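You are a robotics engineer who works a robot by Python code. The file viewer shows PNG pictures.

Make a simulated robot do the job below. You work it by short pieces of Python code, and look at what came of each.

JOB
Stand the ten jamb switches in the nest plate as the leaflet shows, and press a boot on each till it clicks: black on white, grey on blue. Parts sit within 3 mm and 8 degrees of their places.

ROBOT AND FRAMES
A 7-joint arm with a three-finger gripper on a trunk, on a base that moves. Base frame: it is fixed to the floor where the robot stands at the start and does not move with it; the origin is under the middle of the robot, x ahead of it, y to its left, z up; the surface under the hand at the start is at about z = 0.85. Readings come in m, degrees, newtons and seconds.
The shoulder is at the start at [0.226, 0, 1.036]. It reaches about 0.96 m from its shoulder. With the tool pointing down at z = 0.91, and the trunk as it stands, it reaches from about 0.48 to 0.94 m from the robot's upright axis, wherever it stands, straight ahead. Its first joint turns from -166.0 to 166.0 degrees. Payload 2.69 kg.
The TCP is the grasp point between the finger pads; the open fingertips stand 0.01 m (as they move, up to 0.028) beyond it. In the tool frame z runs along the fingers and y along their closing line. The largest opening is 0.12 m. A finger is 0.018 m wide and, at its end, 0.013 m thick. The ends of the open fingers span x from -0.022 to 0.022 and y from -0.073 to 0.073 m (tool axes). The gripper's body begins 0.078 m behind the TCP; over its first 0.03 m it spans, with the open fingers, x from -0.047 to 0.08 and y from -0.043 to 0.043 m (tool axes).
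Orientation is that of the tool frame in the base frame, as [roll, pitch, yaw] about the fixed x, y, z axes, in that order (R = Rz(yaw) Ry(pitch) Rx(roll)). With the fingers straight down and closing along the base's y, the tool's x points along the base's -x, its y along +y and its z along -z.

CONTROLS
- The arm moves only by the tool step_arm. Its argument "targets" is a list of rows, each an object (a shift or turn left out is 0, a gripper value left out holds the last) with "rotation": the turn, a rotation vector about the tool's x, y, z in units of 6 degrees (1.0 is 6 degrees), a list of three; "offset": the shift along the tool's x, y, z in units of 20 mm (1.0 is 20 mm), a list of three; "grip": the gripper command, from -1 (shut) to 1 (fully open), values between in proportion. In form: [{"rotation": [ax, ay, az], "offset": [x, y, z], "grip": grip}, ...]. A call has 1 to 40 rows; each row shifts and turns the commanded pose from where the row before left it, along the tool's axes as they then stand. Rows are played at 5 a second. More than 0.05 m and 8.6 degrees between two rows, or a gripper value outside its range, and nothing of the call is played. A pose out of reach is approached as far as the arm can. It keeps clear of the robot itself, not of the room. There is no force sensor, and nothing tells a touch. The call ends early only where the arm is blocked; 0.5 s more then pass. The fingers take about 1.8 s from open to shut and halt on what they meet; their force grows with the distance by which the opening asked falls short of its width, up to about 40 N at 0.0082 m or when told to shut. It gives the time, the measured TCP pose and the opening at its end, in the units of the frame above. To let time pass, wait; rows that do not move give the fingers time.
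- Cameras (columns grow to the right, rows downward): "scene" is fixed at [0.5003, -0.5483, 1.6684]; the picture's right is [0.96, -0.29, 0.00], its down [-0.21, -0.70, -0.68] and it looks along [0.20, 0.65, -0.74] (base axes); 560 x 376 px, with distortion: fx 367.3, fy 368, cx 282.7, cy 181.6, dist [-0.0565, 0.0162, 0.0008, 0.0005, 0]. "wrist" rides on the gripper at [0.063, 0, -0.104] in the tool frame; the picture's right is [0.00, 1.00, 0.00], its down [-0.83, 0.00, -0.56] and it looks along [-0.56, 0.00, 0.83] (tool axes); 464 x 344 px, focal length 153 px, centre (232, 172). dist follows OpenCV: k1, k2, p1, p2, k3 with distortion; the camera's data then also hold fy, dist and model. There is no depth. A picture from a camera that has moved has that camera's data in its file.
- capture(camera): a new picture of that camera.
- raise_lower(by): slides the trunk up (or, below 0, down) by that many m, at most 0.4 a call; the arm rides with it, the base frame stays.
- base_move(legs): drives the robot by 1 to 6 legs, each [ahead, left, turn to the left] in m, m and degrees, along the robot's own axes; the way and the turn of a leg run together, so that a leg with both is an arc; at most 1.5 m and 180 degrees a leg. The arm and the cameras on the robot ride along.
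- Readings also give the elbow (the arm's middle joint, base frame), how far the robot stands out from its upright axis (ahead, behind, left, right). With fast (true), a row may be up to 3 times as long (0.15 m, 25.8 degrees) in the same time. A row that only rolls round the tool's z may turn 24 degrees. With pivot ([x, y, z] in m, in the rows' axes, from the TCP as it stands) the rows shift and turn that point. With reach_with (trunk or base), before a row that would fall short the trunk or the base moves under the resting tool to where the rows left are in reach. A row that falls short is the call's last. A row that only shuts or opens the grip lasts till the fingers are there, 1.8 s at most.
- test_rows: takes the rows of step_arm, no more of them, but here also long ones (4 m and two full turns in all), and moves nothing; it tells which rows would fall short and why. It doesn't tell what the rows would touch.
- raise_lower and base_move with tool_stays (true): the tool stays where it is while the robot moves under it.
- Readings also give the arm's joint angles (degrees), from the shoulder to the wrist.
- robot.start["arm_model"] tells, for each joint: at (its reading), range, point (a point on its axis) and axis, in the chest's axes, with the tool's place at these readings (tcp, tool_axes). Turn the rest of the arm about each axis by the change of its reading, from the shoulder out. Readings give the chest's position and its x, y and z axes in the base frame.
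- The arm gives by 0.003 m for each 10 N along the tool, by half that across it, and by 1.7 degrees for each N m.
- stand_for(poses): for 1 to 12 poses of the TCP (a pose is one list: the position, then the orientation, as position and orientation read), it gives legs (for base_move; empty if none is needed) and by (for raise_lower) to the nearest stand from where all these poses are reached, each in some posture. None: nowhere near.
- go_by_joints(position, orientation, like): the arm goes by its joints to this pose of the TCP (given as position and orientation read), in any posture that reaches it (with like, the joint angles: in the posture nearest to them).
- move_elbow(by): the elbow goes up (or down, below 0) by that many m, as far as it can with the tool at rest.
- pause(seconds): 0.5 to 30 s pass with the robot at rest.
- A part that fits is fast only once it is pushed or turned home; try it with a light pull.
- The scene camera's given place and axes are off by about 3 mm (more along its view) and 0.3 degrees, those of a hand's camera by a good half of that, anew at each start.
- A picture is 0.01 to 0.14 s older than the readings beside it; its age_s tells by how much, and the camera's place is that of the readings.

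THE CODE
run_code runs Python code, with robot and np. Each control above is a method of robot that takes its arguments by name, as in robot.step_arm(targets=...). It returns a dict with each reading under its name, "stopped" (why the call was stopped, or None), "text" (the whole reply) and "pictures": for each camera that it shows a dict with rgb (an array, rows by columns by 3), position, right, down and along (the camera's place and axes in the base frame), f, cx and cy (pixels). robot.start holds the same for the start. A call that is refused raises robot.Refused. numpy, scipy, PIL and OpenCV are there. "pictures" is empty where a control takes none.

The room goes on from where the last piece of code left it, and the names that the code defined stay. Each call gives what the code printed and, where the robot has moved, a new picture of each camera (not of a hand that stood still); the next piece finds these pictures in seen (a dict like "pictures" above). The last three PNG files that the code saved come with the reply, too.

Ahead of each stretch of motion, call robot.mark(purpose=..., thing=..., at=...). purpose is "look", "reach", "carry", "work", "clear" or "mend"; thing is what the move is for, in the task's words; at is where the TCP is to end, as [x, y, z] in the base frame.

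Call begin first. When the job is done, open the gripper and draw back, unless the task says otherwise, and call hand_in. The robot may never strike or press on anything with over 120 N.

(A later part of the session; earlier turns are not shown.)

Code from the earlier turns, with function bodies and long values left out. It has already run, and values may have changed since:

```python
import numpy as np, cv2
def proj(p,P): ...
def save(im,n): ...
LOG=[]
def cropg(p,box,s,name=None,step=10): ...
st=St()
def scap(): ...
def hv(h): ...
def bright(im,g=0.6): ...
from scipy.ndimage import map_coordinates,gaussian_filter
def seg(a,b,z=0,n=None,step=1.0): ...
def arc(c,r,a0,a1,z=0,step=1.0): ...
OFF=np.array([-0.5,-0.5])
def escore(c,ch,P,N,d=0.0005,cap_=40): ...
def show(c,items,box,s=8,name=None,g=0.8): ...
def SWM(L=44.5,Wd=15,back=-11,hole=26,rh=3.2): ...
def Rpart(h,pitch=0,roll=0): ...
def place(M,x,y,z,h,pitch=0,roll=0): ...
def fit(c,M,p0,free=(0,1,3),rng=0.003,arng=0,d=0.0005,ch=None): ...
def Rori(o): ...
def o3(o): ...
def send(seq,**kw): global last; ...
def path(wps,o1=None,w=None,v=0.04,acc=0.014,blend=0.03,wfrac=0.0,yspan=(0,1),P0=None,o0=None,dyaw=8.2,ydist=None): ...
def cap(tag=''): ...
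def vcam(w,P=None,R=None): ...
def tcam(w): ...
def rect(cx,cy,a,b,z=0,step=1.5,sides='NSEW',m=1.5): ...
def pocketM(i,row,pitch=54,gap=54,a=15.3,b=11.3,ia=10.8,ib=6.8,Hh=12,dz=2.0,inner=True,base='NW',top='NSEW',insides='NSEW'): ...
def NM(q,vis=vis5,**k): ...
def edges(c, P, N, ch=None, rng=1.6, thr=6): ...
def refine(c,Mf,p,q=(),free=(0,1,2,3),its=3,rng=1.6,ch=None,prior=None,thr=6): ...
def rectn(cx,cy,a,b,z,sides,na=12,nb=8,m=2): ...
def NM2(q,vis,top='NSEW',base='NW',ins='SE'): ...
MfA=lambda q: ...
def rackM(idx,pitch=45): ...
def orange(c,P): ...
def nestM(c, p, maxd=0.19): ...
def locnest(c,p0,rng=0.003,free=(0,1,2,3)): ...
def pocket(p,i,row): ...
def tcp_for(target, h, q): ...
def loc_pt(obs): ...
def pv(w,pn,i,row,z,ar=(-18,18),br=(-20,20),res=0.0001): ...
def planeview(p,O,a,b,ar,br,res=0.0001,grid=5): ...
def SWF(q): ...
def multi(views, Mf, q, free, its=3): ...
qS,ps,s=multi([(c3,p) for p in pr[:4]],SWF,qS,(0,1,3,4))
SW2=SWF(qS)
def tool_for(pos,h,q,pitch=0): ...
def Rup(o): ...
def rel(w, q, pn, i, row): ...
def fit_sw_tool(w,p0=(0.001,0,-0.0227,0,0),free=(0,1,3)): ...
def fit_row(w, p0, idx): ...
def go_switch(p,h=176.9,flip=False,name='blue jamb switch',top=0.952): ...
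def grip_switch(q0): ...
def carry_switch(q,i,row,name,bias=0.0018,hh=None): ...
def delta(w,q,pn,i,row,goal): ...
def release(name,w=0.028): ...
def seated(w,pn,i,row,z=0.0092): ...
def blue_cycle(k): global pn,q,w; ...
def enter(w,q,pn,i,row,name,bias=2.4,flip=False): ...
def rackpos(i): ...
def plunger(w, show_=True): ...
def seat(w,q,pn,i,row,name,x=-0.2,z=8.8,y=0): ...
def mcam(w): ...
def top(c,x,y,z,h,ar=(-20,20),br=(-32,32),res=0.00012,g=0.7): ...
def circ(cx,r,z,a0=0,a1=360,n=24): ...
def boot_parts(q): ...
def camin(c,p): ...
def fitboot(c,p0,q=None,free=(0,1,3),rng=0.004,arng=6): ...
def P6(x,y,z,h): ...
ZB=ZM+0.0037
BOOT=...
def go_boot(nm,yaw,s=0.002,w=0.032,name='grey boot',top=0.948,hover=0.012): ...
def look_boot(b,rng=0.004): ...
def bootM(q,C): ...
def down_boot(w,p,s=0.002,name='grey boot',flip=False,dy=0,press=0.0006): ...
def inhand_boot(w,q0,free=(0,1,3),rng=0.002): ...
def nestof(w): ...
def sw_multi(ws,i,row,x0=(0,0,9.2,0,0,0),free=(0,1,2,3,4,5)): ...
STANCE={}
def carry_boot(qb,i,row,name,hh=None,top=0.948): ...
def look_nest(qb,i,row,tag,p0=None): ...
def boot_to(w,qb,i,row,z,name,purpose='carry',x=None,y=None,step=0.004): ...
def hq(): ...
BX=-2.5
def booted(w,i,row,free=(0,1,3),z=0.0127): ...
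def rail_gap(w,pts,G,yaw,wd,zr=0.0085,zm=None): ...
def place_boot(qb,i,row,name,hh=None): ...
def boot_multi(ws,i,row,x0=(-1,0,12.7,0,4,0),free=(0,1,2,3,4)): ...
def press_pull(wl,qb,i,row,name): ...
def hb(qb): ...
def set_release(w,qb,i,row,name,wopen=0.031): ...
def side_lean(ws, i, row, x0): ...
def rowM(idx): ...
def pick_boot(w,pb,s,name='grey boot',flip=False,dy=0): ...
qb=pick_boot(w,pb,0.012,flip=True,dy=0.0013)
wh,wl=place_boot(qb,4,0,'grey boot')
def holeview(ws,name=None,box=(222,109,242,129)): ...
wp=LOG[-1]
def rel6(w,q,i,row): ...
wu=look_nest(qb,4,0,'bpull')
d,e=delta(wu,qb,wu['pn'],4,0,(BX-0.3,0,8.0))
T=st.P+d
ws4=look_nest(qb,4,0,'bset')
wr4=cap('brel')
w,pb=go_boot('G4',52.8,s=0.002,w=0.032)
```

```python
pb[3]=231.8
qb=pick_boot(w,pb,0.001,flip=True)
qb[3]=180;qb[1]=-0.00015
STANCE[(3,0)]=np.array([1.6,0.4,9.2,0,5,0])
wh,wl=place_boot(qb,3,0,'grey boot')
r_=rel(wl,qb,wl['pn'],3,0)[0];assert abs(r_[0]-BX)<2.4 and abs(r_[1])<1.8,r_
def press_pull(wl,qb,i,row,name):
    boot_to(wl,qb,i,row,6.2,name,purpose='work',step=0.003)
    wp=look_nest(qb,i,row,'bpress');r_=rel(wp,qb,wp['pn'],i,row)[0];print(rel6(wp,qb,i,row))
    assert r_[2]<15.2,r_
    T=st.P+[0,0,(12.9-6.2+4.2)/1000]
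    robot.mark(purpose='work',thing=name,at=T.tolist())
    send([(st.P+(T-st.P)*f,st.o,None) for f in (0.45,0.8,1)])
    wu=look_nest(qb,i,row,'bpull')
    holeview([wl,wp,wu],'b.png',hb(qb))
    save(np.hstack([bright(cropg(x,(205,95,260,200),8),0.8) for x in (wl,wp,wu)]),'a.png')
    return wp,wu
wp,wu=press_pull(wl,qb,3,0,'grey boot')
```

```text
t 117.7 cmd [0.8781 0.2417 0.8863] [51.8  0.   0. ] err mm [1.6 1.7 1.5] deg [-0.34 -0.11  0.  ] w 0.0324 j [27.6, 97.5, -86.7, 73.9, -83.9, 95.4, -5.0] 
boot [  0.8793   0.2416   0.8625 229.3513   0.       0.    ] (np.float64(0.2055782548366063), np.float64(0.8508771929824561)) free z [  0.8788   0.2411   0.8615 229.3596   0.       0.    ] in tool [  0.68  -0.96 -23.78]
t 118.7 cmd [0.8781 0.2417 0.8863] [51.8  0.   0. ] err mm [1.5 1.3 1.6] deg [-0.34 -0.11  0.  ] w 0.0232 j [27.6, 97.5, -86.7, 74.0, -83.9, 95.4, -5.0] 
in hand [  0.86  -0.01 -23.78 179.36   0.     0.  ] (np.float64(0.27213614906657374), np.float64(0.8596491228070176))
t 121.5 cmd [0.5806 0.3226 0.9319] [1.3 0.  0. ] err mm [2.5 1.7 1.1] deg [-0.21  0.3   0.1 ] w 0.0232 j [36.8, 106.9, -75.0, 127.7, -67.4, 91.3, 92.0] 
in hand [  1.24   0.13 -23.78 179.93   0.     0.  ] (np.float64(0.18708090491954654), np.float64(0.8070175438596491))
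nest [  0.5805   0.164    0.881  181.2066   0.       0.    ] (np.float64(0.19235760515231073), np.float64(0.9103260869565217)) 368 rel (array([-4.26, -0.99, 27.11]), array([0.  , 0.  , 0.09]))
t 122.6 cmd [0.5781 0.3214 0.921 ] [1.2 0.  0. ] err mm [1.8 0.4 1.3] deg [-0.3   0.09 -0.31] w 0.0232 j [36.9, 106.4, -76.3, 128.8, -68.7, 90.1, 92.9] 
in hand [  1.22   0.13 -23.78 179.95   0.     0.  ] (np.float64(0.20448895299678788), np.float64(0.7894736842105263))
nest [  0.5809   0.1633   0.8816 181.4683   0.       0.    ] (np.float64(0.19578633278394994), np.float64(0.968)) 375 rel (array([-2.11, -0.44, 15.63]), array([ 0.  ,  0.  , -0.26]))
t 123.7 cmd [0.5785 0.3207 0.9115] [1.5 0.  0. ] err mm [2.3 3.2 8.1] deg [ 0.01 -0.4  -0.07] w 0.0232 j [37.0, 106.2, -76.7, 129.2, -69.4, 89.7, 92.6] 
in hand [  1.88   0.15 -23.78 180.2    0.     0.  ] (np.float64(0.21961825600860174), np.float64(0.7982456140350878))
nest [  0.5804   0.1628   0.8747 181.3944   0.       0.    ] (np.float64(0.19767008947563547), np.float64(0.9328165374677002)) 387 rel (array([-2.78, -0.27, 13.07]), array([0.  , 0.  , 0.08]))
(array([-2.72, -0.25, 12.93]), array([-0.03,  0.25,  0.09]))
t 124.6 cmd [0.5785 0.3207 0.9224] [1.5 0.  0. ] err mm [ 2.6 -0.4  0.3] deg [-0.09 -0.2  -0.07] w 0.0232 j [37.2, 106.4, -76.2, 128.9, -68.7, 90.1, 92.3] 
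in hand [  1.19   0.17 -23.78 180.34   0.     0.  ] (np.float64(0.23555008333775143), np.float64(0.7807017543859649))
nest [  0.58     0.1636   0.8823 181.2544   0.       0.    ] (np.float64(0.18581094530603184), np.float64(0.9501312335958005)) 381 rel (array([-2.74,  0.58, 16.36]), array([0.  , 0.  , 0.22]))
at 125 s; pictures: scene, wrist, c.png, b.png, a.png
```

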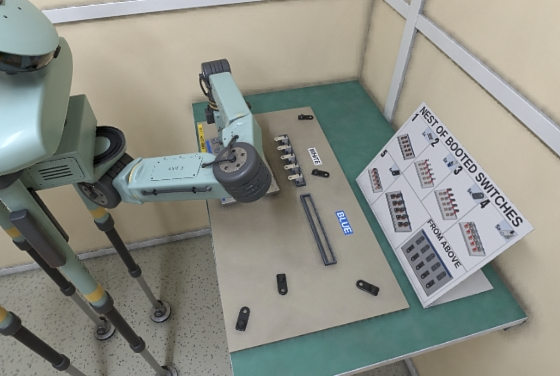

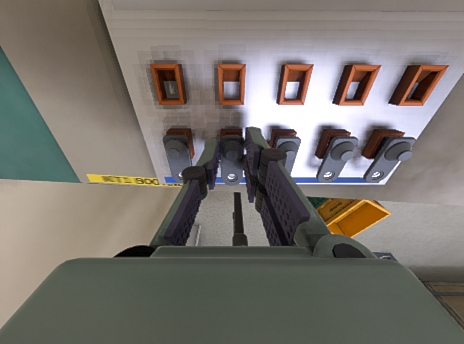

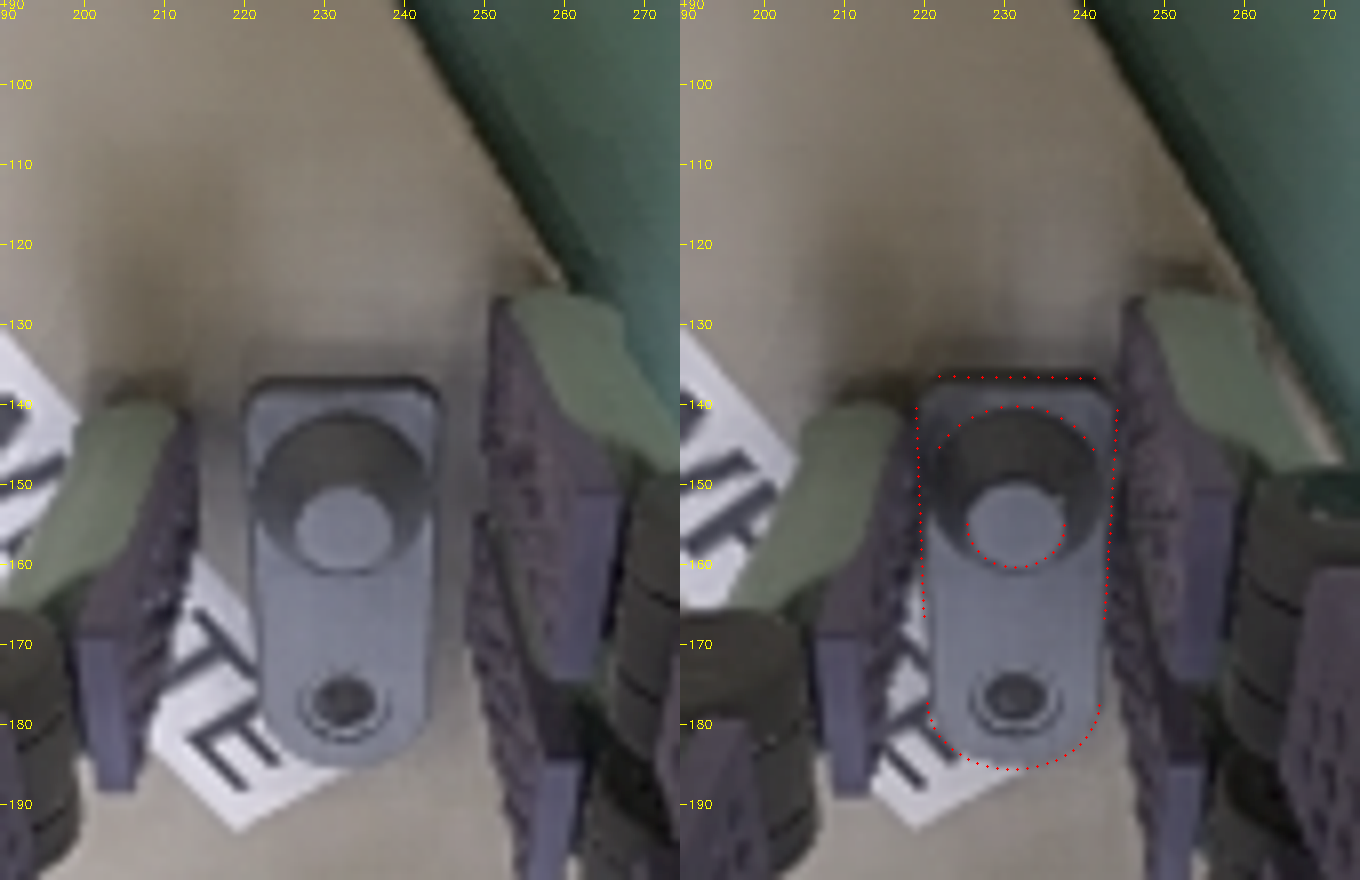

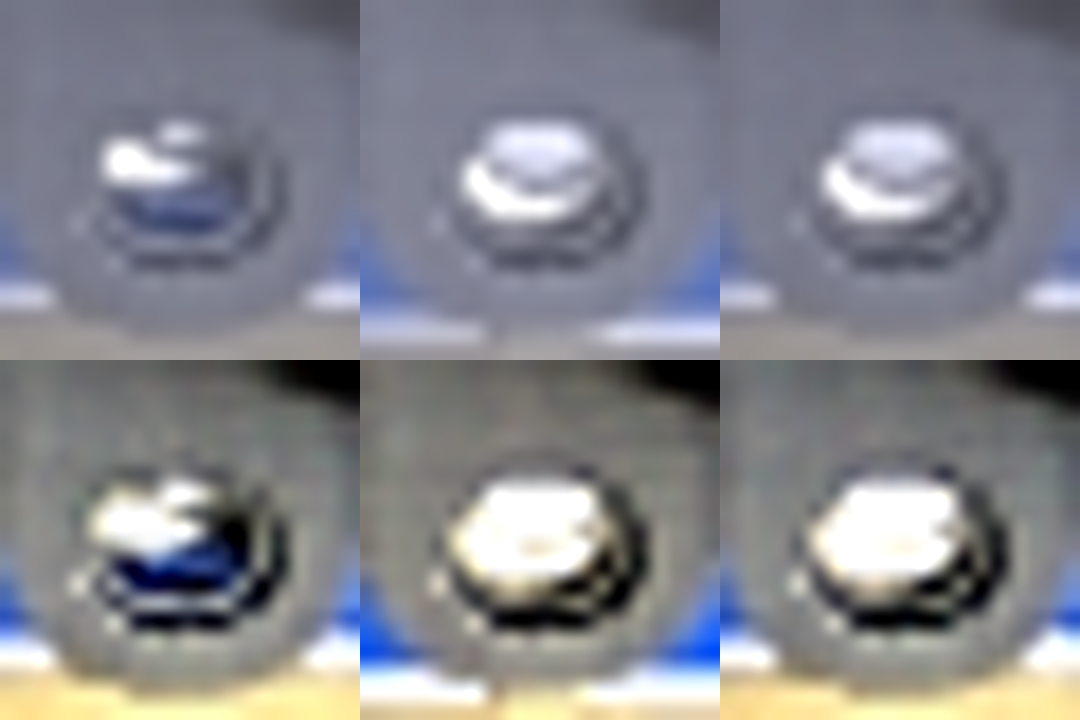

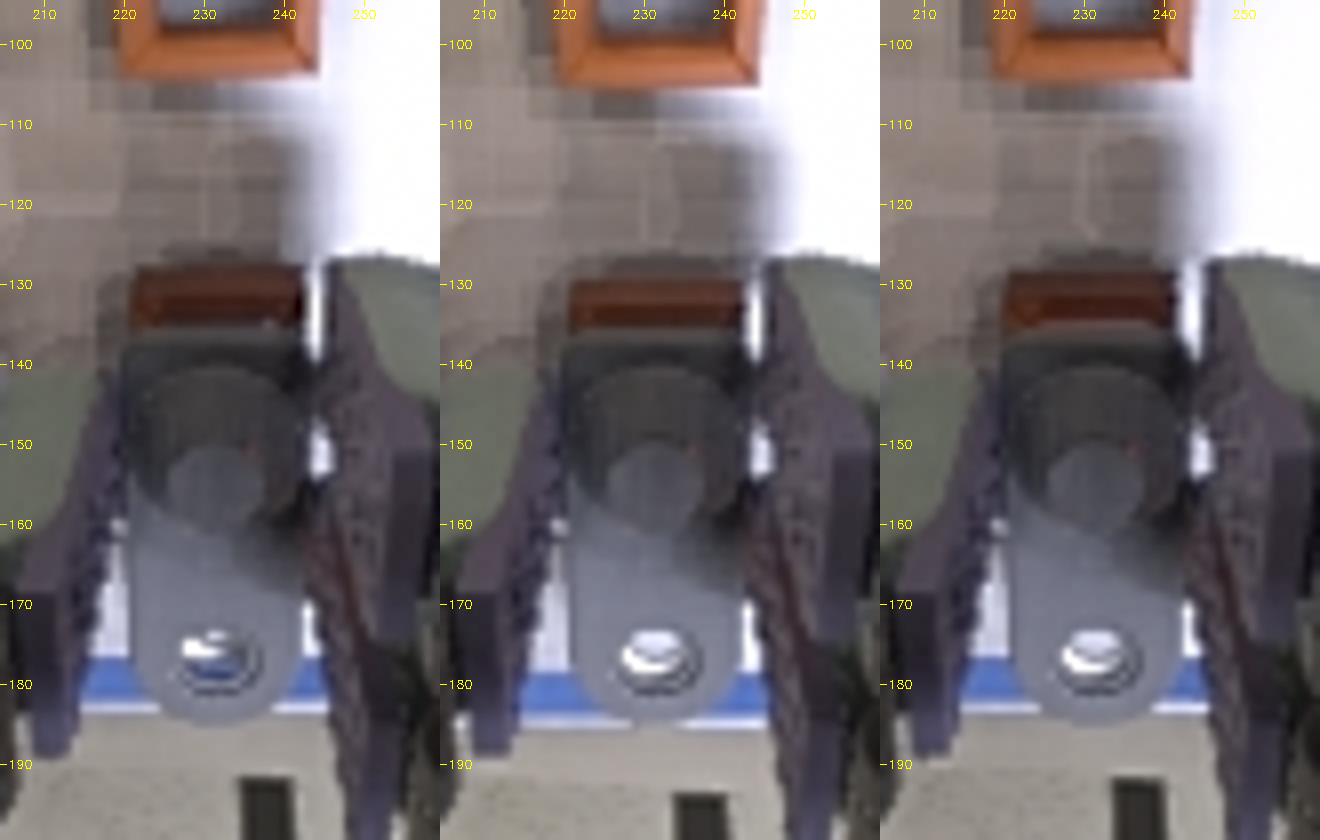

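```python
def set_release(w,qb,i,row,name,wopen=0.031):
    d,e=delta(w,qb,w['pn'],i,row,(BX-0.2,0,11.6));T=st.P+d*[1,0.5,1]
    robot.mark(purpose='carry',thing=name,at=T.tolist());send([(st.P+(T-st.P)*0.6,st.o,None),(T,st.o,None)])
    ws=look_nest(qb,i,row,'bset');assert rel(ws,qb,ws['pn'],i,row)[0][2]<14.3
    robot.mark(purpose='clear',thing=name,at=T.tolist());send([(T,st.o,wopen)])
    wr=cap('brel');return ws,wr
ws3,wr3=set_release(wu,qb,3,0,'grey boot',0.030)
def wrack(j): return np.array([0.7741,0.3420,0.8788])+hv(266.8)*0.045*j-[0.002,0.001,0]
def at_white(j,flip):
    global w
    name='white jamb switch'
    w=go_switch(wrack(j),flip=flip,name=name)
    z=-0.0224-(mcam(w)['position'][2]-vcam(w)['position'][2]-0.0003)*0.6
    if j<3:
        pr_,_,s=fit_row(w,[*wrack(j),176.9],range(min(3,5-j)));z=Rup(st.o).inv().apply(pr_[:3]-st.P)[2];print('row z',z,s)
    q,_,s=fit_sw_tool(w,(-0.001 if flip else 0.001,0,z,180*flip,0));print('before grip',np.round(q*[1000,1000,1000,1,1,1],2),s)
    show(tcam(w),[(SW2,q)],(150,100,310,200),8,'c.png')
    return q
q=at_white(0,True)
```

```text
t 125.2 cmd [0.5784 0.321  0.9177] [1.5 0.  0. ] err mm [2.6 1.6 2.8] deg [-0.2  -0.01 -0.07] w 0.0232 j [36.9, 106.3, -76.8, 128.8, -69.0, 89.9, 92.3] 
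in hand [  1.34   0.15 -23.78 180.23   0.     0.  ] (np.float64(0.21340817900566741), np.float64(0.8421052631578947))
nest [  0.5799   0.1632   0.8805 181.2791   0.       0.    ] (np.float64(0.19825935715181617), np.float64(0.935656836461126)) 373 rel (array([-2.9 , -0.14, 13.35]), array([0.  , 0.  , 0.19]))
t 126.3 cmd [0.5784 0.321  0.9177] [1.5 0.  0. ] err mm [1.9 1.3 0.2] deg [-0.2  -0.01 -0.07] w 0.0304 j [36.9, 106.3, -76.9, 128.9, -69.1, 89.8, 92.4] 
t 128.5 cmd [0.7715 0.341  0.9015] [-3.1 -4.   0. ] err mm [ 1.1  2.4 -0.5] deg [0.01 0.2  0.2 ] w 0.0304 j [26.5, 103.5, -87.2, 96.6, -79.9, 90.1, 73.5] 
row z -0.022040703886843743 (np.float64(0.2983057956568857), np.float64(0.6705426356589147))
before grip [ -0.8   -1.83 -22.04 179.81   0.     0.  ] (np.float64(0.20276094583072043), np.float64(0.872093023255814))
at 129 s; pictures: scene, wrist, c.png
```

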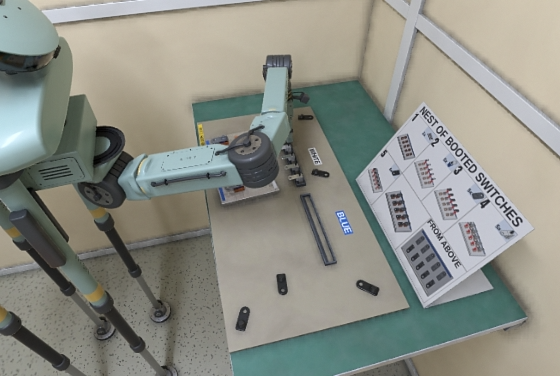

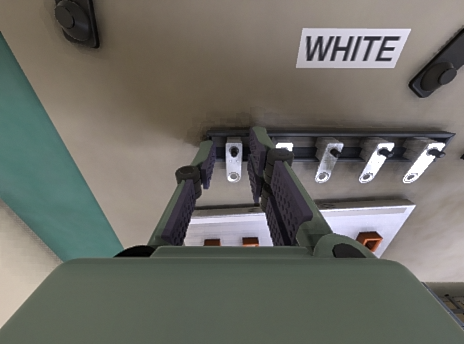

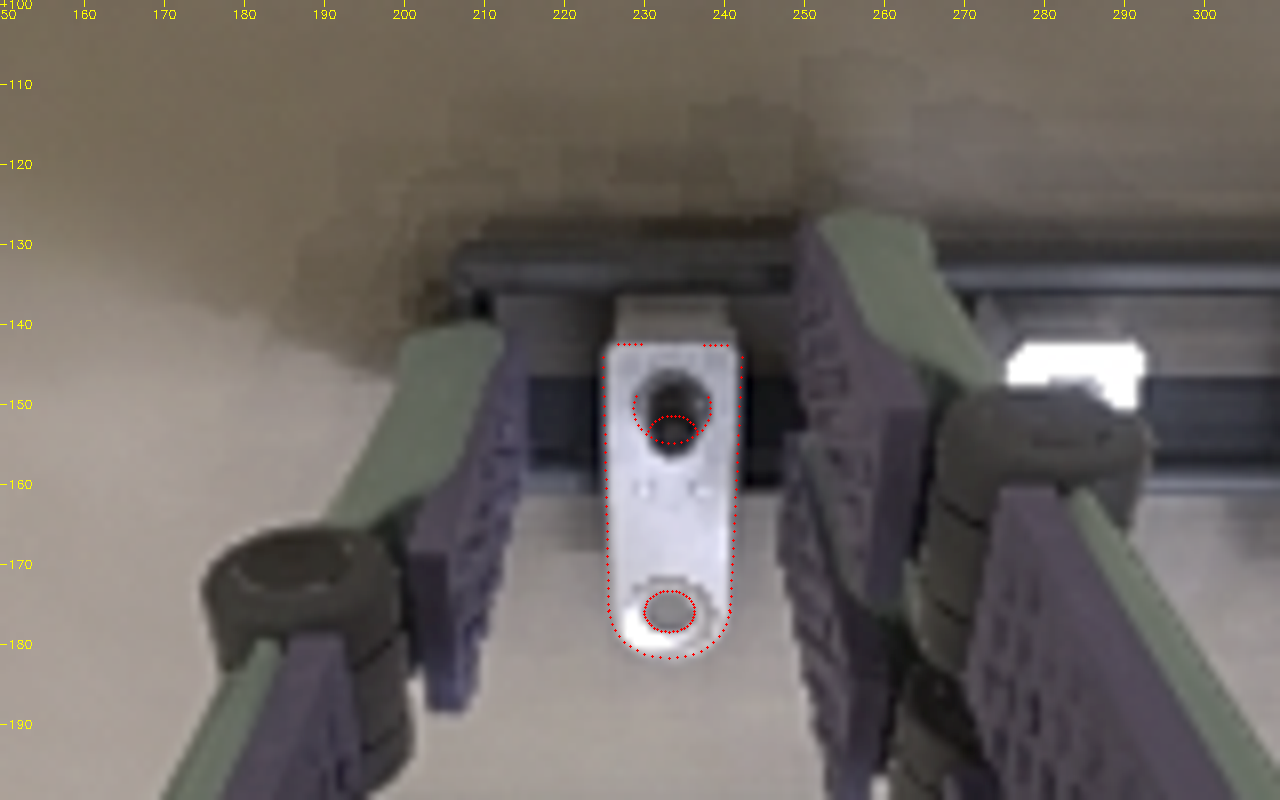

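```python
back,tip,rh,cx,rc,zc,rp,zp,hw=qS
OUT=np.vstack([seg((back+1.5,-hw),(26,-hw),n=30),arc((tip-7.6,0),7.6,-90,90),seg((26,hw),(back+1.5,hw),n=30),circ(26,rh,0,n=36)])
SWflip=np.vstack([OUT,seg((back-0.3,6),(back-0.3,-6),n=16),circ(cx,rp,zp,-70,70,14)])
SWnorm=SW2.copy()
def centre_grip(q,flip):
    global SW2
    SW2=SWflip if flip else SWnorm
    q=refine(tcam(w),SW2,q,free=(0,1,3),rng=1.0)[0]
    yb=q[1]
    if abs(q[1]+0.00015)>0.0007:
        T=st.P+Rup(st.o).apply([0,q[1]+0.00015,0]);robot.mark(purpose='reach',thing='white jamb switch',at=T.tolist())
        send([(T,st.o,None)]);w1=cap('atsw2');q=refine(tcam(w1),SW2,fit(tcam(w1),SW2,q*[1,0,1,1,1,1],rng=0.0015)[0],free=(0,1,3),rng=1.0)[0];yb=q[1];print('centred',np.round(q*[1000,1000,1000,1,1,1],2))
    q,wg=grip_switch(q)
    foot=float(np.clip((yb-q[1])*1000,-1.1,1.1))*(-1 if flip else 1)*0.8   # in the part's y
    q[3]=180*flip+np.clip(q[3]-180*flip,-0.3,0.3);print('foot',foot)
    return q,foot,wg
def enter(w,q,pn,i,row,name,bias=2.2,y=0):
    d,e=delta(w,q,pn,i,row,(bias,y,15.5));T=st.P+d;o=st.o-[e[2],0,0]
    robot.mark(purpose='carry',thing=name,at=T.tolist())
    n=max(2,int(np.ceil(-d[2]/0.004)))
    send([(st.P+d*[1,1,0.15],o,None)]+[(st.P+d*[1,1,0.15+0.85*(k+1)/n],o,None) for k in range(n)])
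    w=cap('enter');pn,M,s=locnest(vcam(w),pn,0.002);w['pn']=pn;print('nest',pn,s,len(M));print('rel',rel(w,q,pn,i,row))
    q2,_,s=refine(tcam(w),SW2,q,free=(0,1,3),rng=1.0);print('in hand',np.round(q2*[1000,1000,1000,1,1,1],2),s)
    return w,pn,q2
NEST=np.array([0.5808,0.1637,0.8820,181.3,0,0])
q,foot,wg=centre_grip(q,True)
wh,pn,M=carry_switch(q,4,1,'white jamb switch',bias=0.0022,hh=361.3)
save(np.hstack([bright(cropg(x,(200,110,265,200),9),0.8) for x in (wg,wh)]),'a.png')
```

```text
t 129.0 cmd [0.7714 0.3394 0.9015] [-3.1 -4.   0. ] err mm [1.  1.7 3.3] deg [0.01 0.1  0.1 ] w 0.0304 j [26.9, 103.6, -87.0, 96.9, -79.9, 90.1, 73.5] 
centred [  0.14   0.56 -22.04 179.59   0.     0.  ]
t 130.0 cmd [0.7714 0.3394 0.9015] [-3.1 -4.   0. ] err mm [1.1 1.8 3.3] deg [0.01 0.1  0.1 ] w 0.0147 j [26.9, 103.6, -87.0, 96.9, -79.9, 90.1, 73.5] 
in hand [  0.12  -0.33 -22.04 179.03   0.     0.  ] (np.float64(0.2878491773148886), np.float64(0.8859060402684564))
foot -0.7086863269492111
t 135.8 cmd [0.6321 0.3746 0.9278] [181.6   0.    0. ] err mm [1.4 0.1 1.5] deg [-0.2   0.09 -0.2 ] w 0.0147 j [25.6, 100.3, -76.5, 114.9, -74.7, 97.7, -89.9] 
nest [  0.58099612   0.16381621   0.88152094 181.29252705   0.           0.        ] (np.float64(0.10410423753025036), np.float64(0.9573770491803278)) 305
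rel (array([ 1.97, -0.1 , 24.28]), array([0.  , 0.  , 0.01]))
at 136 s; pictures: scene, wrist, a.png
```

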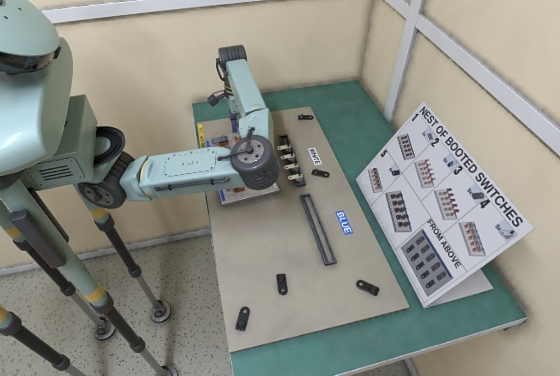

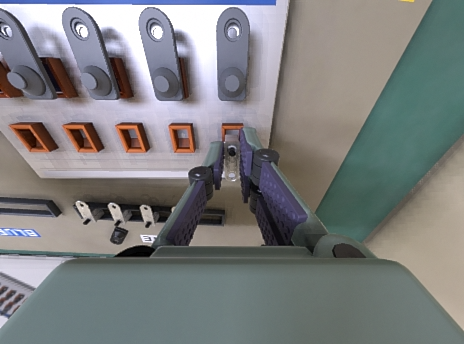

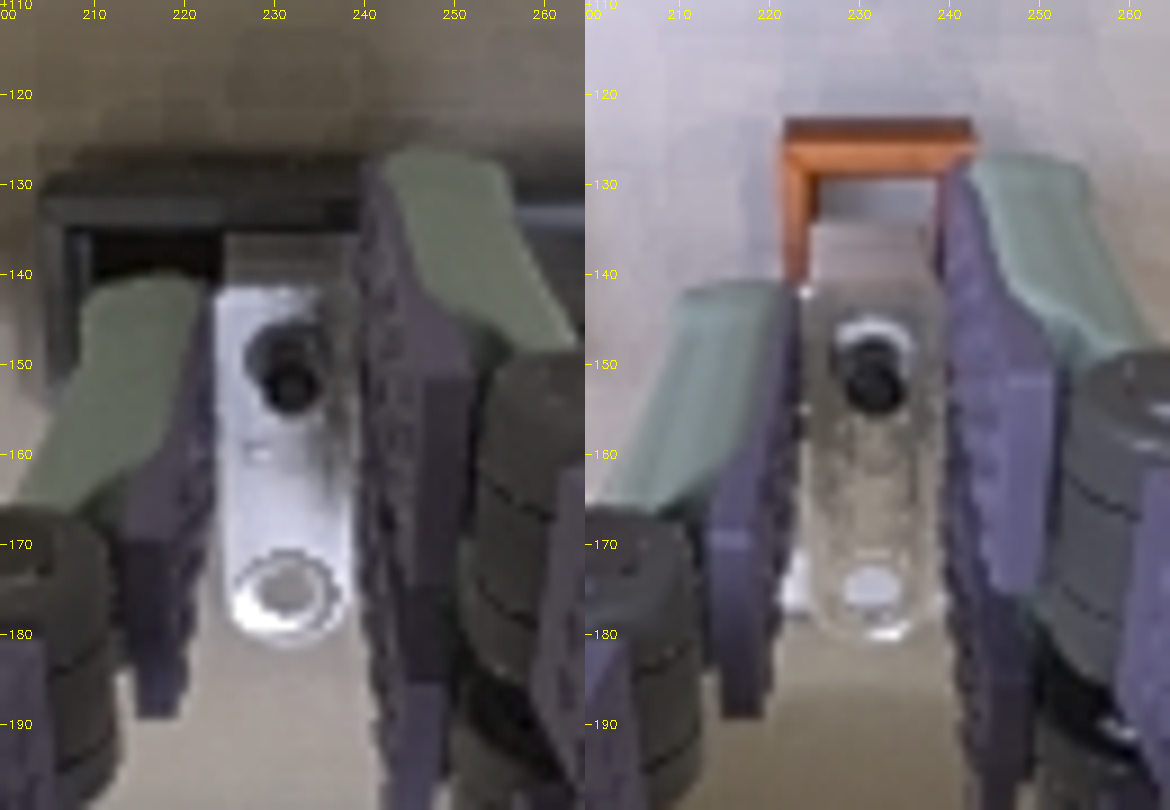

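```python
def row_z(x,j,flip):
    c=vcam(x);idx=[i for i in range(5-j) if i!=1 or not flip]
    M=rowM(idx);p,_=fit(c,M,[*wrack(j),176.9],free=(0,1,3),rng=0.003);p,_,s=refine(c,M,p,free=(0,1,2,3),rng=1.2)
    r_=Rup(x['o']).inv().apply(p[:3]-x['cmdP']);print(x['tag'],np.round(r_*1000,2),s);return r_
for x in LOG[-4:-1]: r_=row_z(x,0,True)
q[2]=r_[2];q=refine(tcam(wg),SW2,q,free=(0,1),rng=1.0)[0];q[:2]=refine(tcam(wg),SW2,fit(tcam(wg),SW2,q,free=(0,1),rng=0.0015)[0],free=(0,1),rng=1.0)[0][:2];print(q)
print(rel(wh,q,pn,4,1))
```

```text
atsw [ -0.77  -1.79 -21.78] (np.float64(0.20613423210292903), np.float64(0.964765100671141))
atsw2 [ -0.3    0.58 -22.95] (np.float64(0.2953721313637028), np.float64(0.9630872483221476))
grip [ -0.49  -0.   -23.3 ] (np.float64(0.29078356529115473), np.float64(0.9312080536912751))
[ -0.00047019  -0.0002058   -0.02330075 179.7          0.           0.        ]
(array([ 2.56, -0.22, 23.02]), array([0.  , 0.  , 0.01]))
at 136 s; pictures: none, as the robot has not moved
```

```python
def insert(wh,q,pn,i,foot,name='white jamb switch'):
    we,pn,q2=enter(wh,q,pn,i,1,name,y=-foot)
    ims=[bright(cropg(x,(205,105,260,195),8),0.8) for x in (wh,we)];save(np.hstack(ims),'a.png')
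    assert rel(we,q,pn,i,1)[0][2]<17.2 and abs(q2[0]-q[0])<0.0007
    ws,pn,q3=seat(we,q,pn,i,1,name,x=-0.3,z=8.9,y=-0.5*foot);ims.append(bright(cropg(ws,(205,105,260,195),8),0.8));save(np.hstack(ims),'a.png')
    assert rel(ws,q,pn,i,1)[0][2]<11.5 and abs(q3[0]-q[0])<0.0008
    release(name,0.029);wr=cap('rel');wr['pn']=locnest(vcam(wr),pn,0.002)[0]
    ims.append(bright(cropg(wr,(205,105,260,195),8),0.8));save(np.hstack(ims),'a.png')
insert(wh,q,pn,4,0)
def at_white(j,flip):
    global w,SW2
    name='white jamb switch';SW2=SWflip if flip else SWnorm
    w=go_switch(wrack(j),flip=flip,name=name)
    z=row_z(w,j,flip)[2] if j<3 else -0.0224-(mcam(w)['position'][2]-vcam(w)['position'][2]-0.0003)*0.7
    q,_,s=fit_sw_tool(w,(-0.001 if flip else 0.001,0,z,180*flip,0));print('before grip',np.round(q*[1000,1000,1000,1,1,1],2),s)
    show(tcam(w),[(SW2,q)],(150,100,310,200),8,'c.png')
    return q
_w=wrack
def wrack(j): return _w(j)+[0,-0.0006,0]
q=at_white(1,False)
```

```text
t 136.6 cmd [0.6318 0.3748 0.9203] [181.6   0.    0. ] err mm [3.1 2.2 3.2] deg [ 0.1   0.   -0.19] w 0.0147 j [25.5, 99.9, -77.1, 115.1, -75.4, 97.2, -89.7] 
nest [  0.58072876   0.1629695    0.87957382 181.44525805   0.           0.        ] (np.float64(0.11509799577554727), np.float64(0.9570957095709571)) 303
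rel (array([ 3.05,  0.69, 17.45]), array([ 0.  ,  0.  , -0.16]))
in hand [  0.1   -0.18 -23.3  179.17   0.     0.  ] (np.float64(0.2921078097634958), np.float64(0.8053691275167785))
Traceback (most recent call last):
  File "code70", line 10, in <module>
    insert(wh,q,pn,4,0)
    ~~~~~~^^^^^^^^^^^^^
  File "code70", line 5, in insert
    assert rel(we,q,pn,i,1)[0][2]<17.2 and abs(q2[0]-q[0])<0.0007
           ^^^^^^^^^^^^^^^^^^^^^^^^^^^^^^^^^^^^^^^^^^^^^^^^^^^^^^
AssertionError
at 137 s; pictures: scene, wrist, a.png
```

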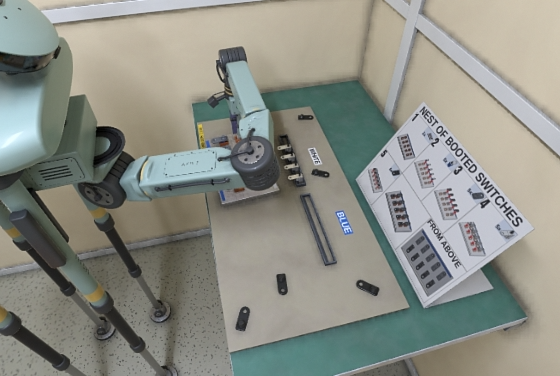

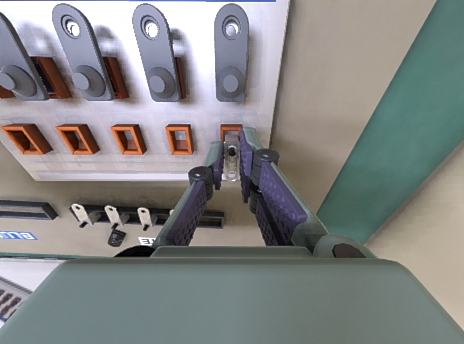

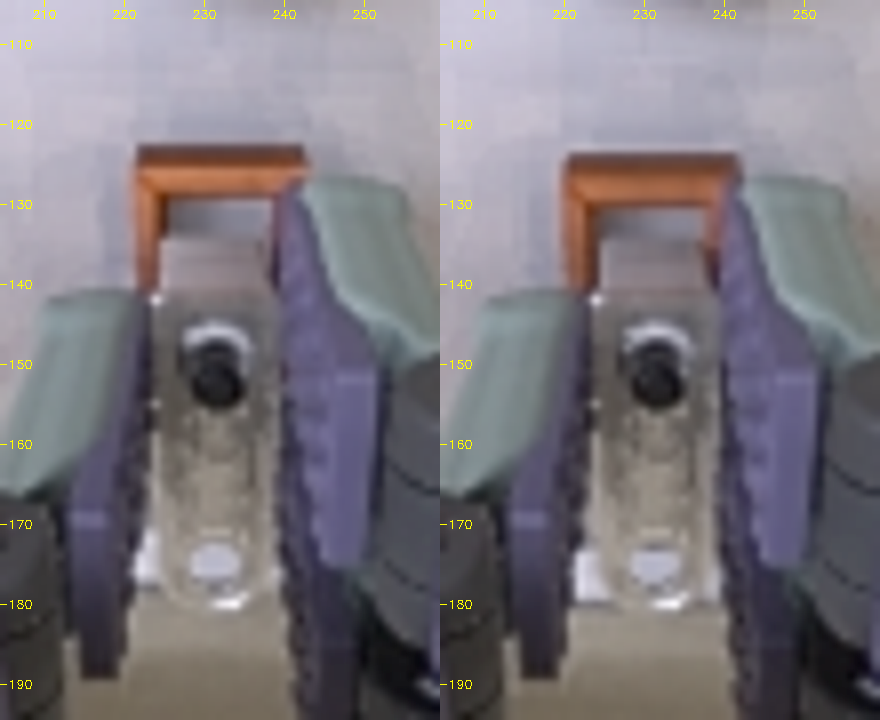

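```python
def nudge(we,q,i,foot,name):
    d,e=delta(we,q,we['pn'],i,1,(1.8,-foot,15.2));d2=d.copy();d2[2]=min(0,d[2]+0.0018);T=st.P+d2
    robot.mark(purpose='carry',thing=name,at=T.tolist())
    send([(st.P+d2*[1,1,0],st.o,None),(T,st.o,None)])
    w=cap('enter');pn,M,s=locnest(vcam(w),we['pn'],0.002);w['pn']=pn;print('rel',rel(w,q,pn,i,1));return w,pn
def finish(we,q,pn,i,foot,name='white jamb switch',ims=None):
    ims=ims or []
    ws,pn,q3=seat(we,q,pn,i,1,name,x=-0.3,z=8.9,y=-0.5*foot);ims.append(bright(cropg(ws,(205,105,260,195),8),0.8));save(np.hstack(ims),'a.png')
    assert rel(ws,q,pn,i,1)[0][2]<11.8 and abs(q3[0]-q[0])<0.001
    release(name,0.029);wr=cap('rel');wr['pn']=locnest(vcam(wr),pn,0.002)[0]
    ims.append(bright(cropg(wr,(205,105,260,195),8),0.8));save(np.hstack(ims),'a.png')
def insert(wh,q,pn,i,foot,name='white jamb switch'):
    we,pn,q2=enter(wh,q,pn,i,1,name,y=-foot)
    ims=[bright(cropg(we,(205,105,260,195),8),0.8)];save(np.hstack(ims),'a.png')
    assert abs(q2[0]-q[0])<0.0009
    if rel(we,q,pn,i,1)[0][2]>16.9:
        we,pn=nudge(we,q,i,foot,name);assert rel(we,q,pn,i,1)[0][2]<16.9
    finish(we,q,pn,i,foot,name,ims)
def at_white(j,flip):
    global w,SW2
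    name='white jamb switch';SW2=SWflip if flip else SWnorm
    w=go_switch(wrack(j),flip=flip,name=name)
    z=row_z(w,j,flip)[2] if j<3 else -0.0224-(mcam(w)['position'][2]-vcam(w)['position'][2]-0.0003)*0.7
    q,_,s=fit_sw_tool(w,(-0.001 if flip else 0.001,0,z,180*flip,0));print('before grip',np.round(q*[1000,1000,1000,1,1,1],2),s)
    show(tcam(w),[(SW2,q)],(150,100,310,200),8,'c.png')
    return q
def wrack(j): return np.array([0.7741,0.3420,0.8788])+hv(266.8)*0.045*j-[0.002,0.0016,0]
we,pn=nudge(LOG[-1],q,4,0,'white jamb switch')
assert rel(we,q,pn,4,1)[0][2]<16.9
finish(we,q,pn,4,0,ims=[bright(cropg(we,(205,105,260,195),8),0.8)])
q=at_white(1,False)
```

```text
t 137.2 cmd [0.6306 0.3741 0.9199] [181.6   0.    0. ] err mm [1.8 2.9 2.2] deg [ 0.2   0.01 -0.19] w 0.0147 j [25.7, 99.8, -77.1, 115.5, -75.5, 97.0, -89.5] 
rel (array([ 1.56,  0.63, 15.81]), array([ 0.  ,  0.  , -0.13]))
t 138.2 cmd [0.6287 0.3734 0.913 ] [181.6   0.    0. ] err mm [1.3 2.  3.9] deg [ 0.21 -0.19 -0.19] w 0.0147 j [26.0, 99.4, -77.5, 116.4, -76.0, 96.5, -89.1] 
nest [  0.58173688   0.16249195   0.87981061 181.5224061    0.           0.        ] (np.float64(0.10204693296819048), np.float64(0.9574468085106383)) 282
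rel (array([-0.77, -0.2 ,  9.85]), array([ 0.  ,  0.  , -0.23]))
in hand [ -0.58   0.32 -23.3  180.91   0.     0.  ] (np.float64(0.19573326103941444), np.float64(0.7046979865771812))
t 139.0 cmd [0.6287 0.3734 0.913 ] [181.6   0.    0. ] err mm [2.2 1.6 1.1] deg [-0.    0.1  -0.09] w 0.0289 j [25.9, 99.4, -77.9, 116.5, -76.1, 96.6, -89.0] 
t 141.3 cmd [0.769  0.2955 0.9015] [176.9   4.    0. ] err mm [1.6 1.  0.7] deg [0.01 0.2  0.2 ] w 0.0289 j [33.2, 99.9, -83.3, 100.8, -82.6, 93.5, -108.7] 
atsw [  0.6   -0.14 -23.18] (np.float64(0.10788143926512161), np.float64(0.8488372093023255))
before grip [  0.63  -0.1  -23.18  -0.44   0.     0.  ] (np.float64(0.1049710916159062), np.float64(0.8604651162790697))
at 141 s; pictures: scene, wrist, a.png, c.png
```

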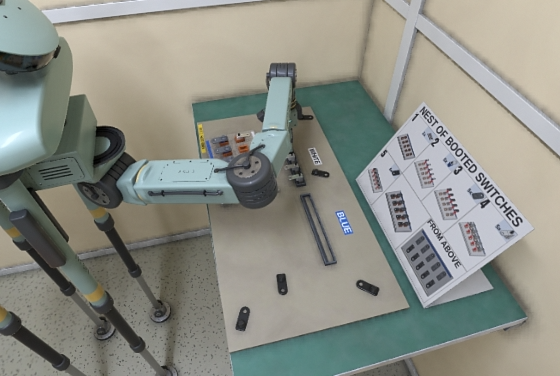

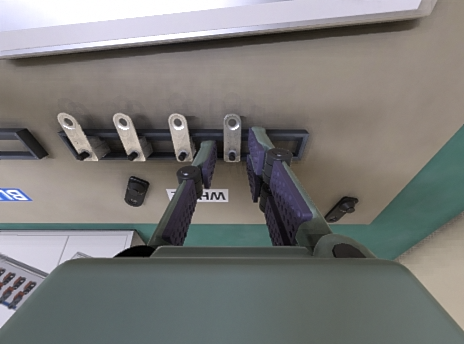

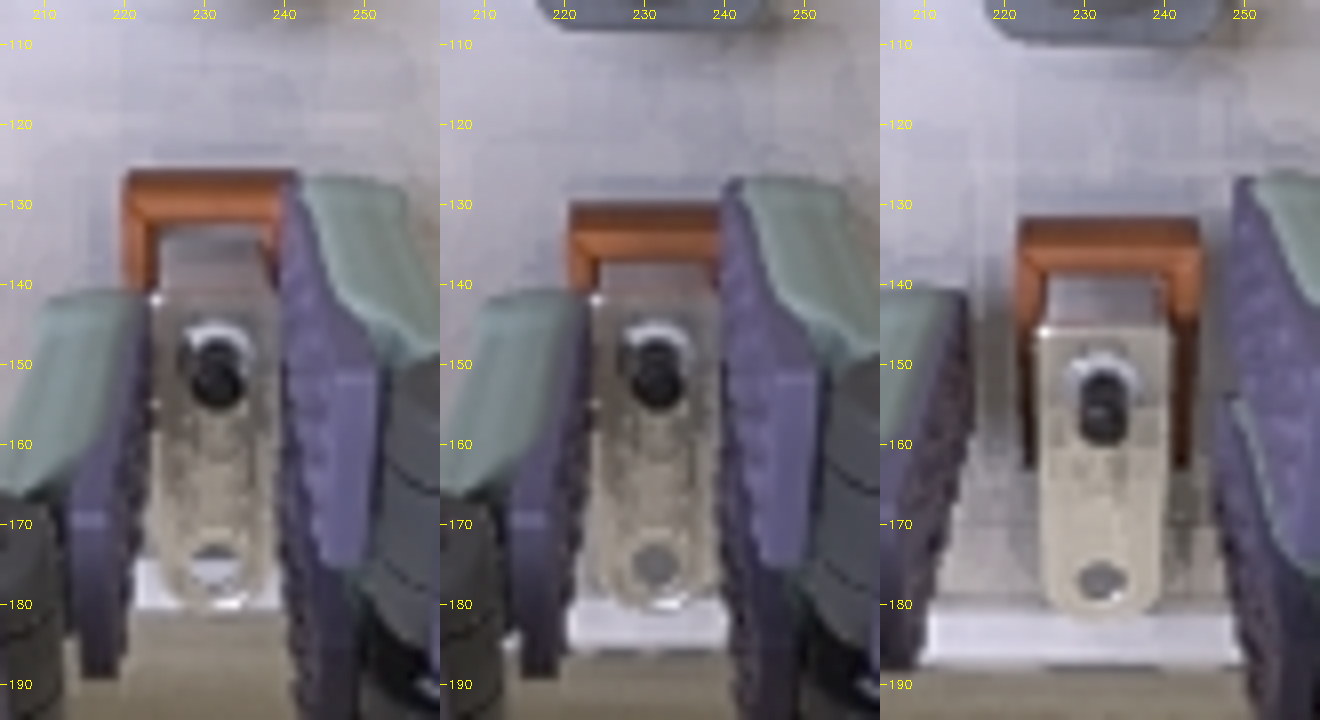

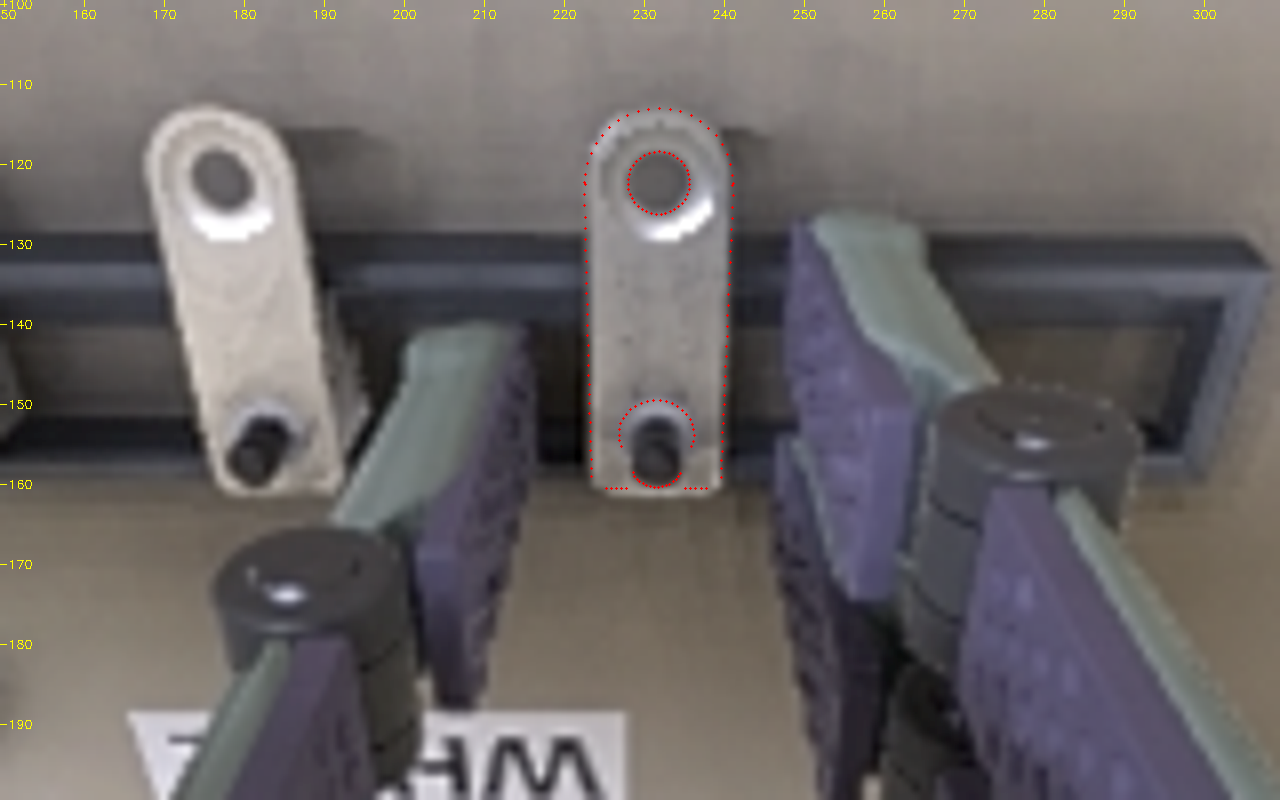

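```python
def enter(w,q,pn,i,row,name,bias=2.2,y=0):
    d,e=delta(w,q,pn,i,row,(bias,y,15.5));d[1]-=0.0004;T=st.P+d;o=st.o-[e[2],0,0]
    robot.mark(purpose='carry',thing=name,at=T.tolist())
    n=max(2,int(np.ceil(-d[2]/0.004)))
    send([(st.P+d*[1,1,0.15],o,None)]+[(st.P+d*[1,1,0.15+0.85*(k+1)/n],o,None) for k in range(n)])
    w=cap('enter');pn,M,s=locnest(vcam(w),pn,0.002);w['pn']=pn;print('nest',pn,s,len(M));print('rel',rel(w,q,pn,i,row))
    q2,_,s=refine(tcam(w),SW2,q,free=(0,1,3),rng=1.0);print('in hand',np.round(q2*[1000,1000,1000,1,1,1],2),s)
    return w,pn,q2
def centre_grip(q,flip,j):
    yb=q[1]
    if abs(q[1]+0.00015)>0.001:
        T=st.P+Rup(st.o).apply([0,(q[1]+0.00015)*0.8,0]);robot.mark(purpose='reach',thing='white jamb switch',at=T.tolist())
        send([(T,st.o,None)]);w1=cap('atsw2')
        if j<3: q[2]=row_z(w1,j,flip)[2]
        q=refine(tcam(w1),SW2,fit(tcam(w1),SW2,q*[1,0,1,1,1,1],rng=0.0015)[0],free=(0,1,3),rng=1.0)[0];yb=q[1];print('centred',np.round(q*[1000,1000,1000,1,1,1],2))
    q,wg=grip_switch(q)
    foot=float(np.clip((yb+0.00015)*1000,-1.1,1.1))*(-1 if flip else 1)*0.6
    q[3]=180*flip+np.clip(q[3]-180*flip,-0.3,0.3);q[1]=np.clip(q[1],-0.0003,0);print('foot',foot)
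    return q,foot,wg
def white_cycle(q,j,flip):
    global wh,pn
    assert abs(q[1])<0.003 and abs(q[0])<0.003 and -0.0248<q[2]<-0.0205
    q,foot,wg=centre_grip(q,flip,j);i=4-j
    wh,pn,M=carry_switch(q,i,1,'white jamb switch',bias=0.0022,hh=361.3 if flip else 1.3);wh['pn']=pn
    r_=rel(wh,q,pn,i,1)[0];assert np.abs(r_[:2]).max()<5.5 and 20.5<r_[2]<28
    globals()['qq']=(q,foot)
    insert(wh,q,pn,i,foot)
white_cycle(q,1,False)
q=at_white(2,True)
```

```text
t 142.2 cmd [0.769  0.2955 0.9015] [176.9   4.    0. ] err mm [1.6 1.1 0.7] deg [0.01 0.2  0.2 ] w 0.0148 j [33.2, 99.9, -83.3, 100.8, -82.6, 93.5, -108.7] 
in hand [  0.72  -0.12 -23.18  -0.09   0.     0.  ] (np.float64(0.1915290748903512), np.float64(0.8313953488372093))
foot 0.02994553475157861
t 147.7 cmd [0.6325 0.3225 0.929 ] [1.4 0.  0. ] err mm [0.7 1.6 2.6] deg [-0.    0.2  -0.19] w 0.0148 j [35.9, 106.7, -78.5, 119.8, -69.6, 91.3, 84.7] 
nest [  0.58654052   0.1629586    0.88129586 181.62686129   0.           0.        ] (np.float64(0.17033361005577413), np.float64(0.5573770491803278)) 122
rel (array([-2.62,  0.58, 24.5 ]), array([ 0.  ,  0.  , -0.33]))
t 148.8 cmd [0.6373 0.3217 0.92  ] [1.7 0.  0. ] err mm [1.5 0.9 4. ] deg [ 0.2   0.11 -0.02] w 0.0148 j [36.0, 106.1, -79.4, 119.6, -70.7, 90.7, 83.6] 
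nest [  0.58451298   0.16694714   0.87802221 180.33055643   0.           0.        ] (np.float64(0.2592194920783318), np.float64(0.45901639344262296)) 122
rel (array([ 0.63, -3.2 , 18.78]), array([0. , 0. , 1.3]))
in hand [  0.65  -0.05 -23.18   0.09   0.     0.  ] (np.float64(0.29384862652453453), np.float64(0.9069767441860465))
t 149.3 cmd [0.6385 0.3248 0.9182] [1.7 0.  0. ] err mm [0.4 0.1 6.1] deg [-0.21  0.39 -0.12] w 0.0148 j [35.3, 106.2, -79.8, 119.0, -70.5, 91.0, 83.7] 
rel (array([ 2.17,  0.44, 18.  ]), array([0.  , 0.  , 0.49]))
Traceback (most recent call last):
  File "code72", line 29, in <module>
    white_cycle(q,1,False)
    ~~~~~~~~~~~^^^^^^^^^^^
  File "code72", line 28, in white_cycle
    insert(wh,q,pn,i,foot)
    ~~~~~~^^^^^^^^^^^^^^^^
  File "code71", line 18, in insert
    we,pn=nudge(we,q,i,foot,name);assert rel(we,q,pn,i,1)[0][2]<16.9
                                         ^^^^^^^^^^^^^^^^^^^^^^^^^^^
AssertionError
at 149 s; pictures: scene, wrist, a.png
```

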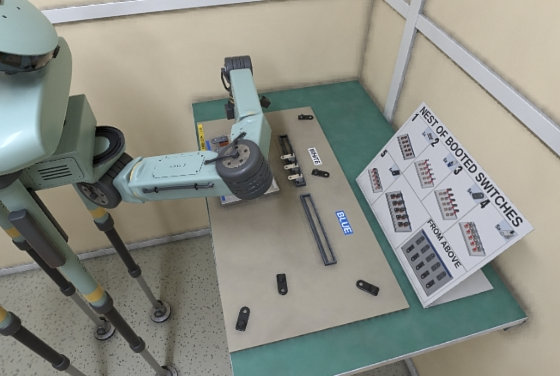

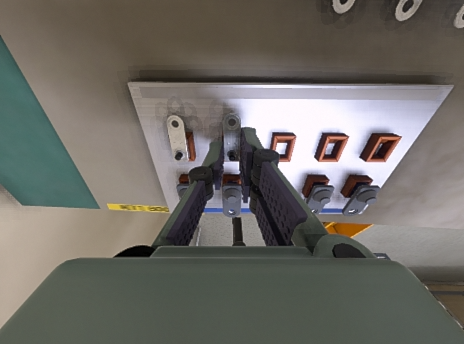

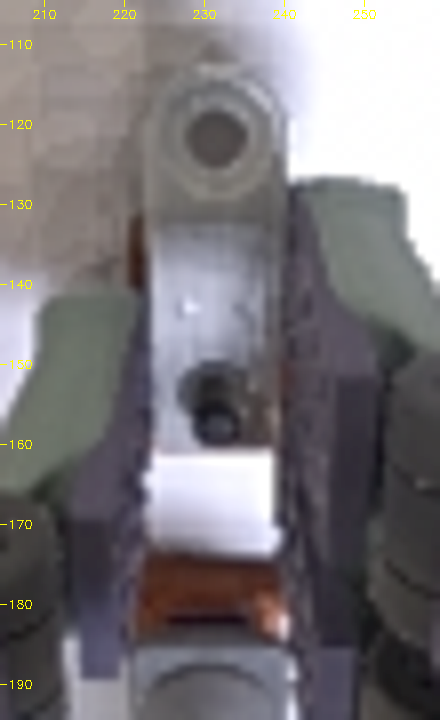

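```python
def orange(c,P):
    uv=proj(c,P)+OFF;im=c['rgb'].astype(np.float32)
    col=np.stack([map_coordinates(im[...,k],[uv[:,1],uv[:,0]],order=1,mode='constant') for k in range(3)],1)
    return (col[:,0]>1.25*col[:,1])&(col[:,0]>1.4*col[:,2])&(col[:,0]>35)
def nest_guess(w):
    m=(mcam(w)['position']-vcam(w)['position'])
    return np.r_[np.array([0.5828,0.1650,0.8827])-m,181.3,0,0]
ims=[]
for x in LOG[-3:]:
    p0=nest_guess(x);pn,M,s=locnest(vcam(x),p0,0.003);x['pn']=pn;print(x['tag'],np.round(p0,4),np.round(pn,4),s,len(M),rel(x,qq[0],pn,3,1))
    ims.append(show(vcam(x),[(M,pn)],(160,120,410,205),5))
save(np.vstack(ims),'a.png')
save(np.hstack([bright(cropg(x,(205,105,260,195),8),0.8) for x in LOG[-3:]]),'b.png')
```

```text
hover [  0.5818   0.1634   0.8801 181.3      0.       0.    ] [  0.5817   0.1631   0.881  181.4197   0.       0.    ] (np.float64(0.13152410105872417), np.float64(0.8365384615384616)) 312 (array([ 1.65,  0.55, 24.78]), array([ 0.  ,  0.  , -0.12]))
enter [  0.5817   0.1635   0.8789 181.3      0.       0.    ] [  0.5812   0.1632   0.8795 181.1541   0.       0.    ] (np.float64(0.19921747608310944), np.float64(0.8338557993730408)) 319 (array([ 6.26, -0.33, 17.28]), array([0.  , 0.  , 0.48]))
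enter [  0.5819   0.1645   0.8772 181.3      0.       0.    ] [  0.5823   0.1655   0.8768 181.2202   0.       0.    ] (np.float64(0.20214280902655962), np.float64(0.839622641509434)) 318 (array([ 6.46,  0.46, 18.23]), array([0.  , 0.  , 0.41]))
at 149 s; pictures: a.png, b.png
```

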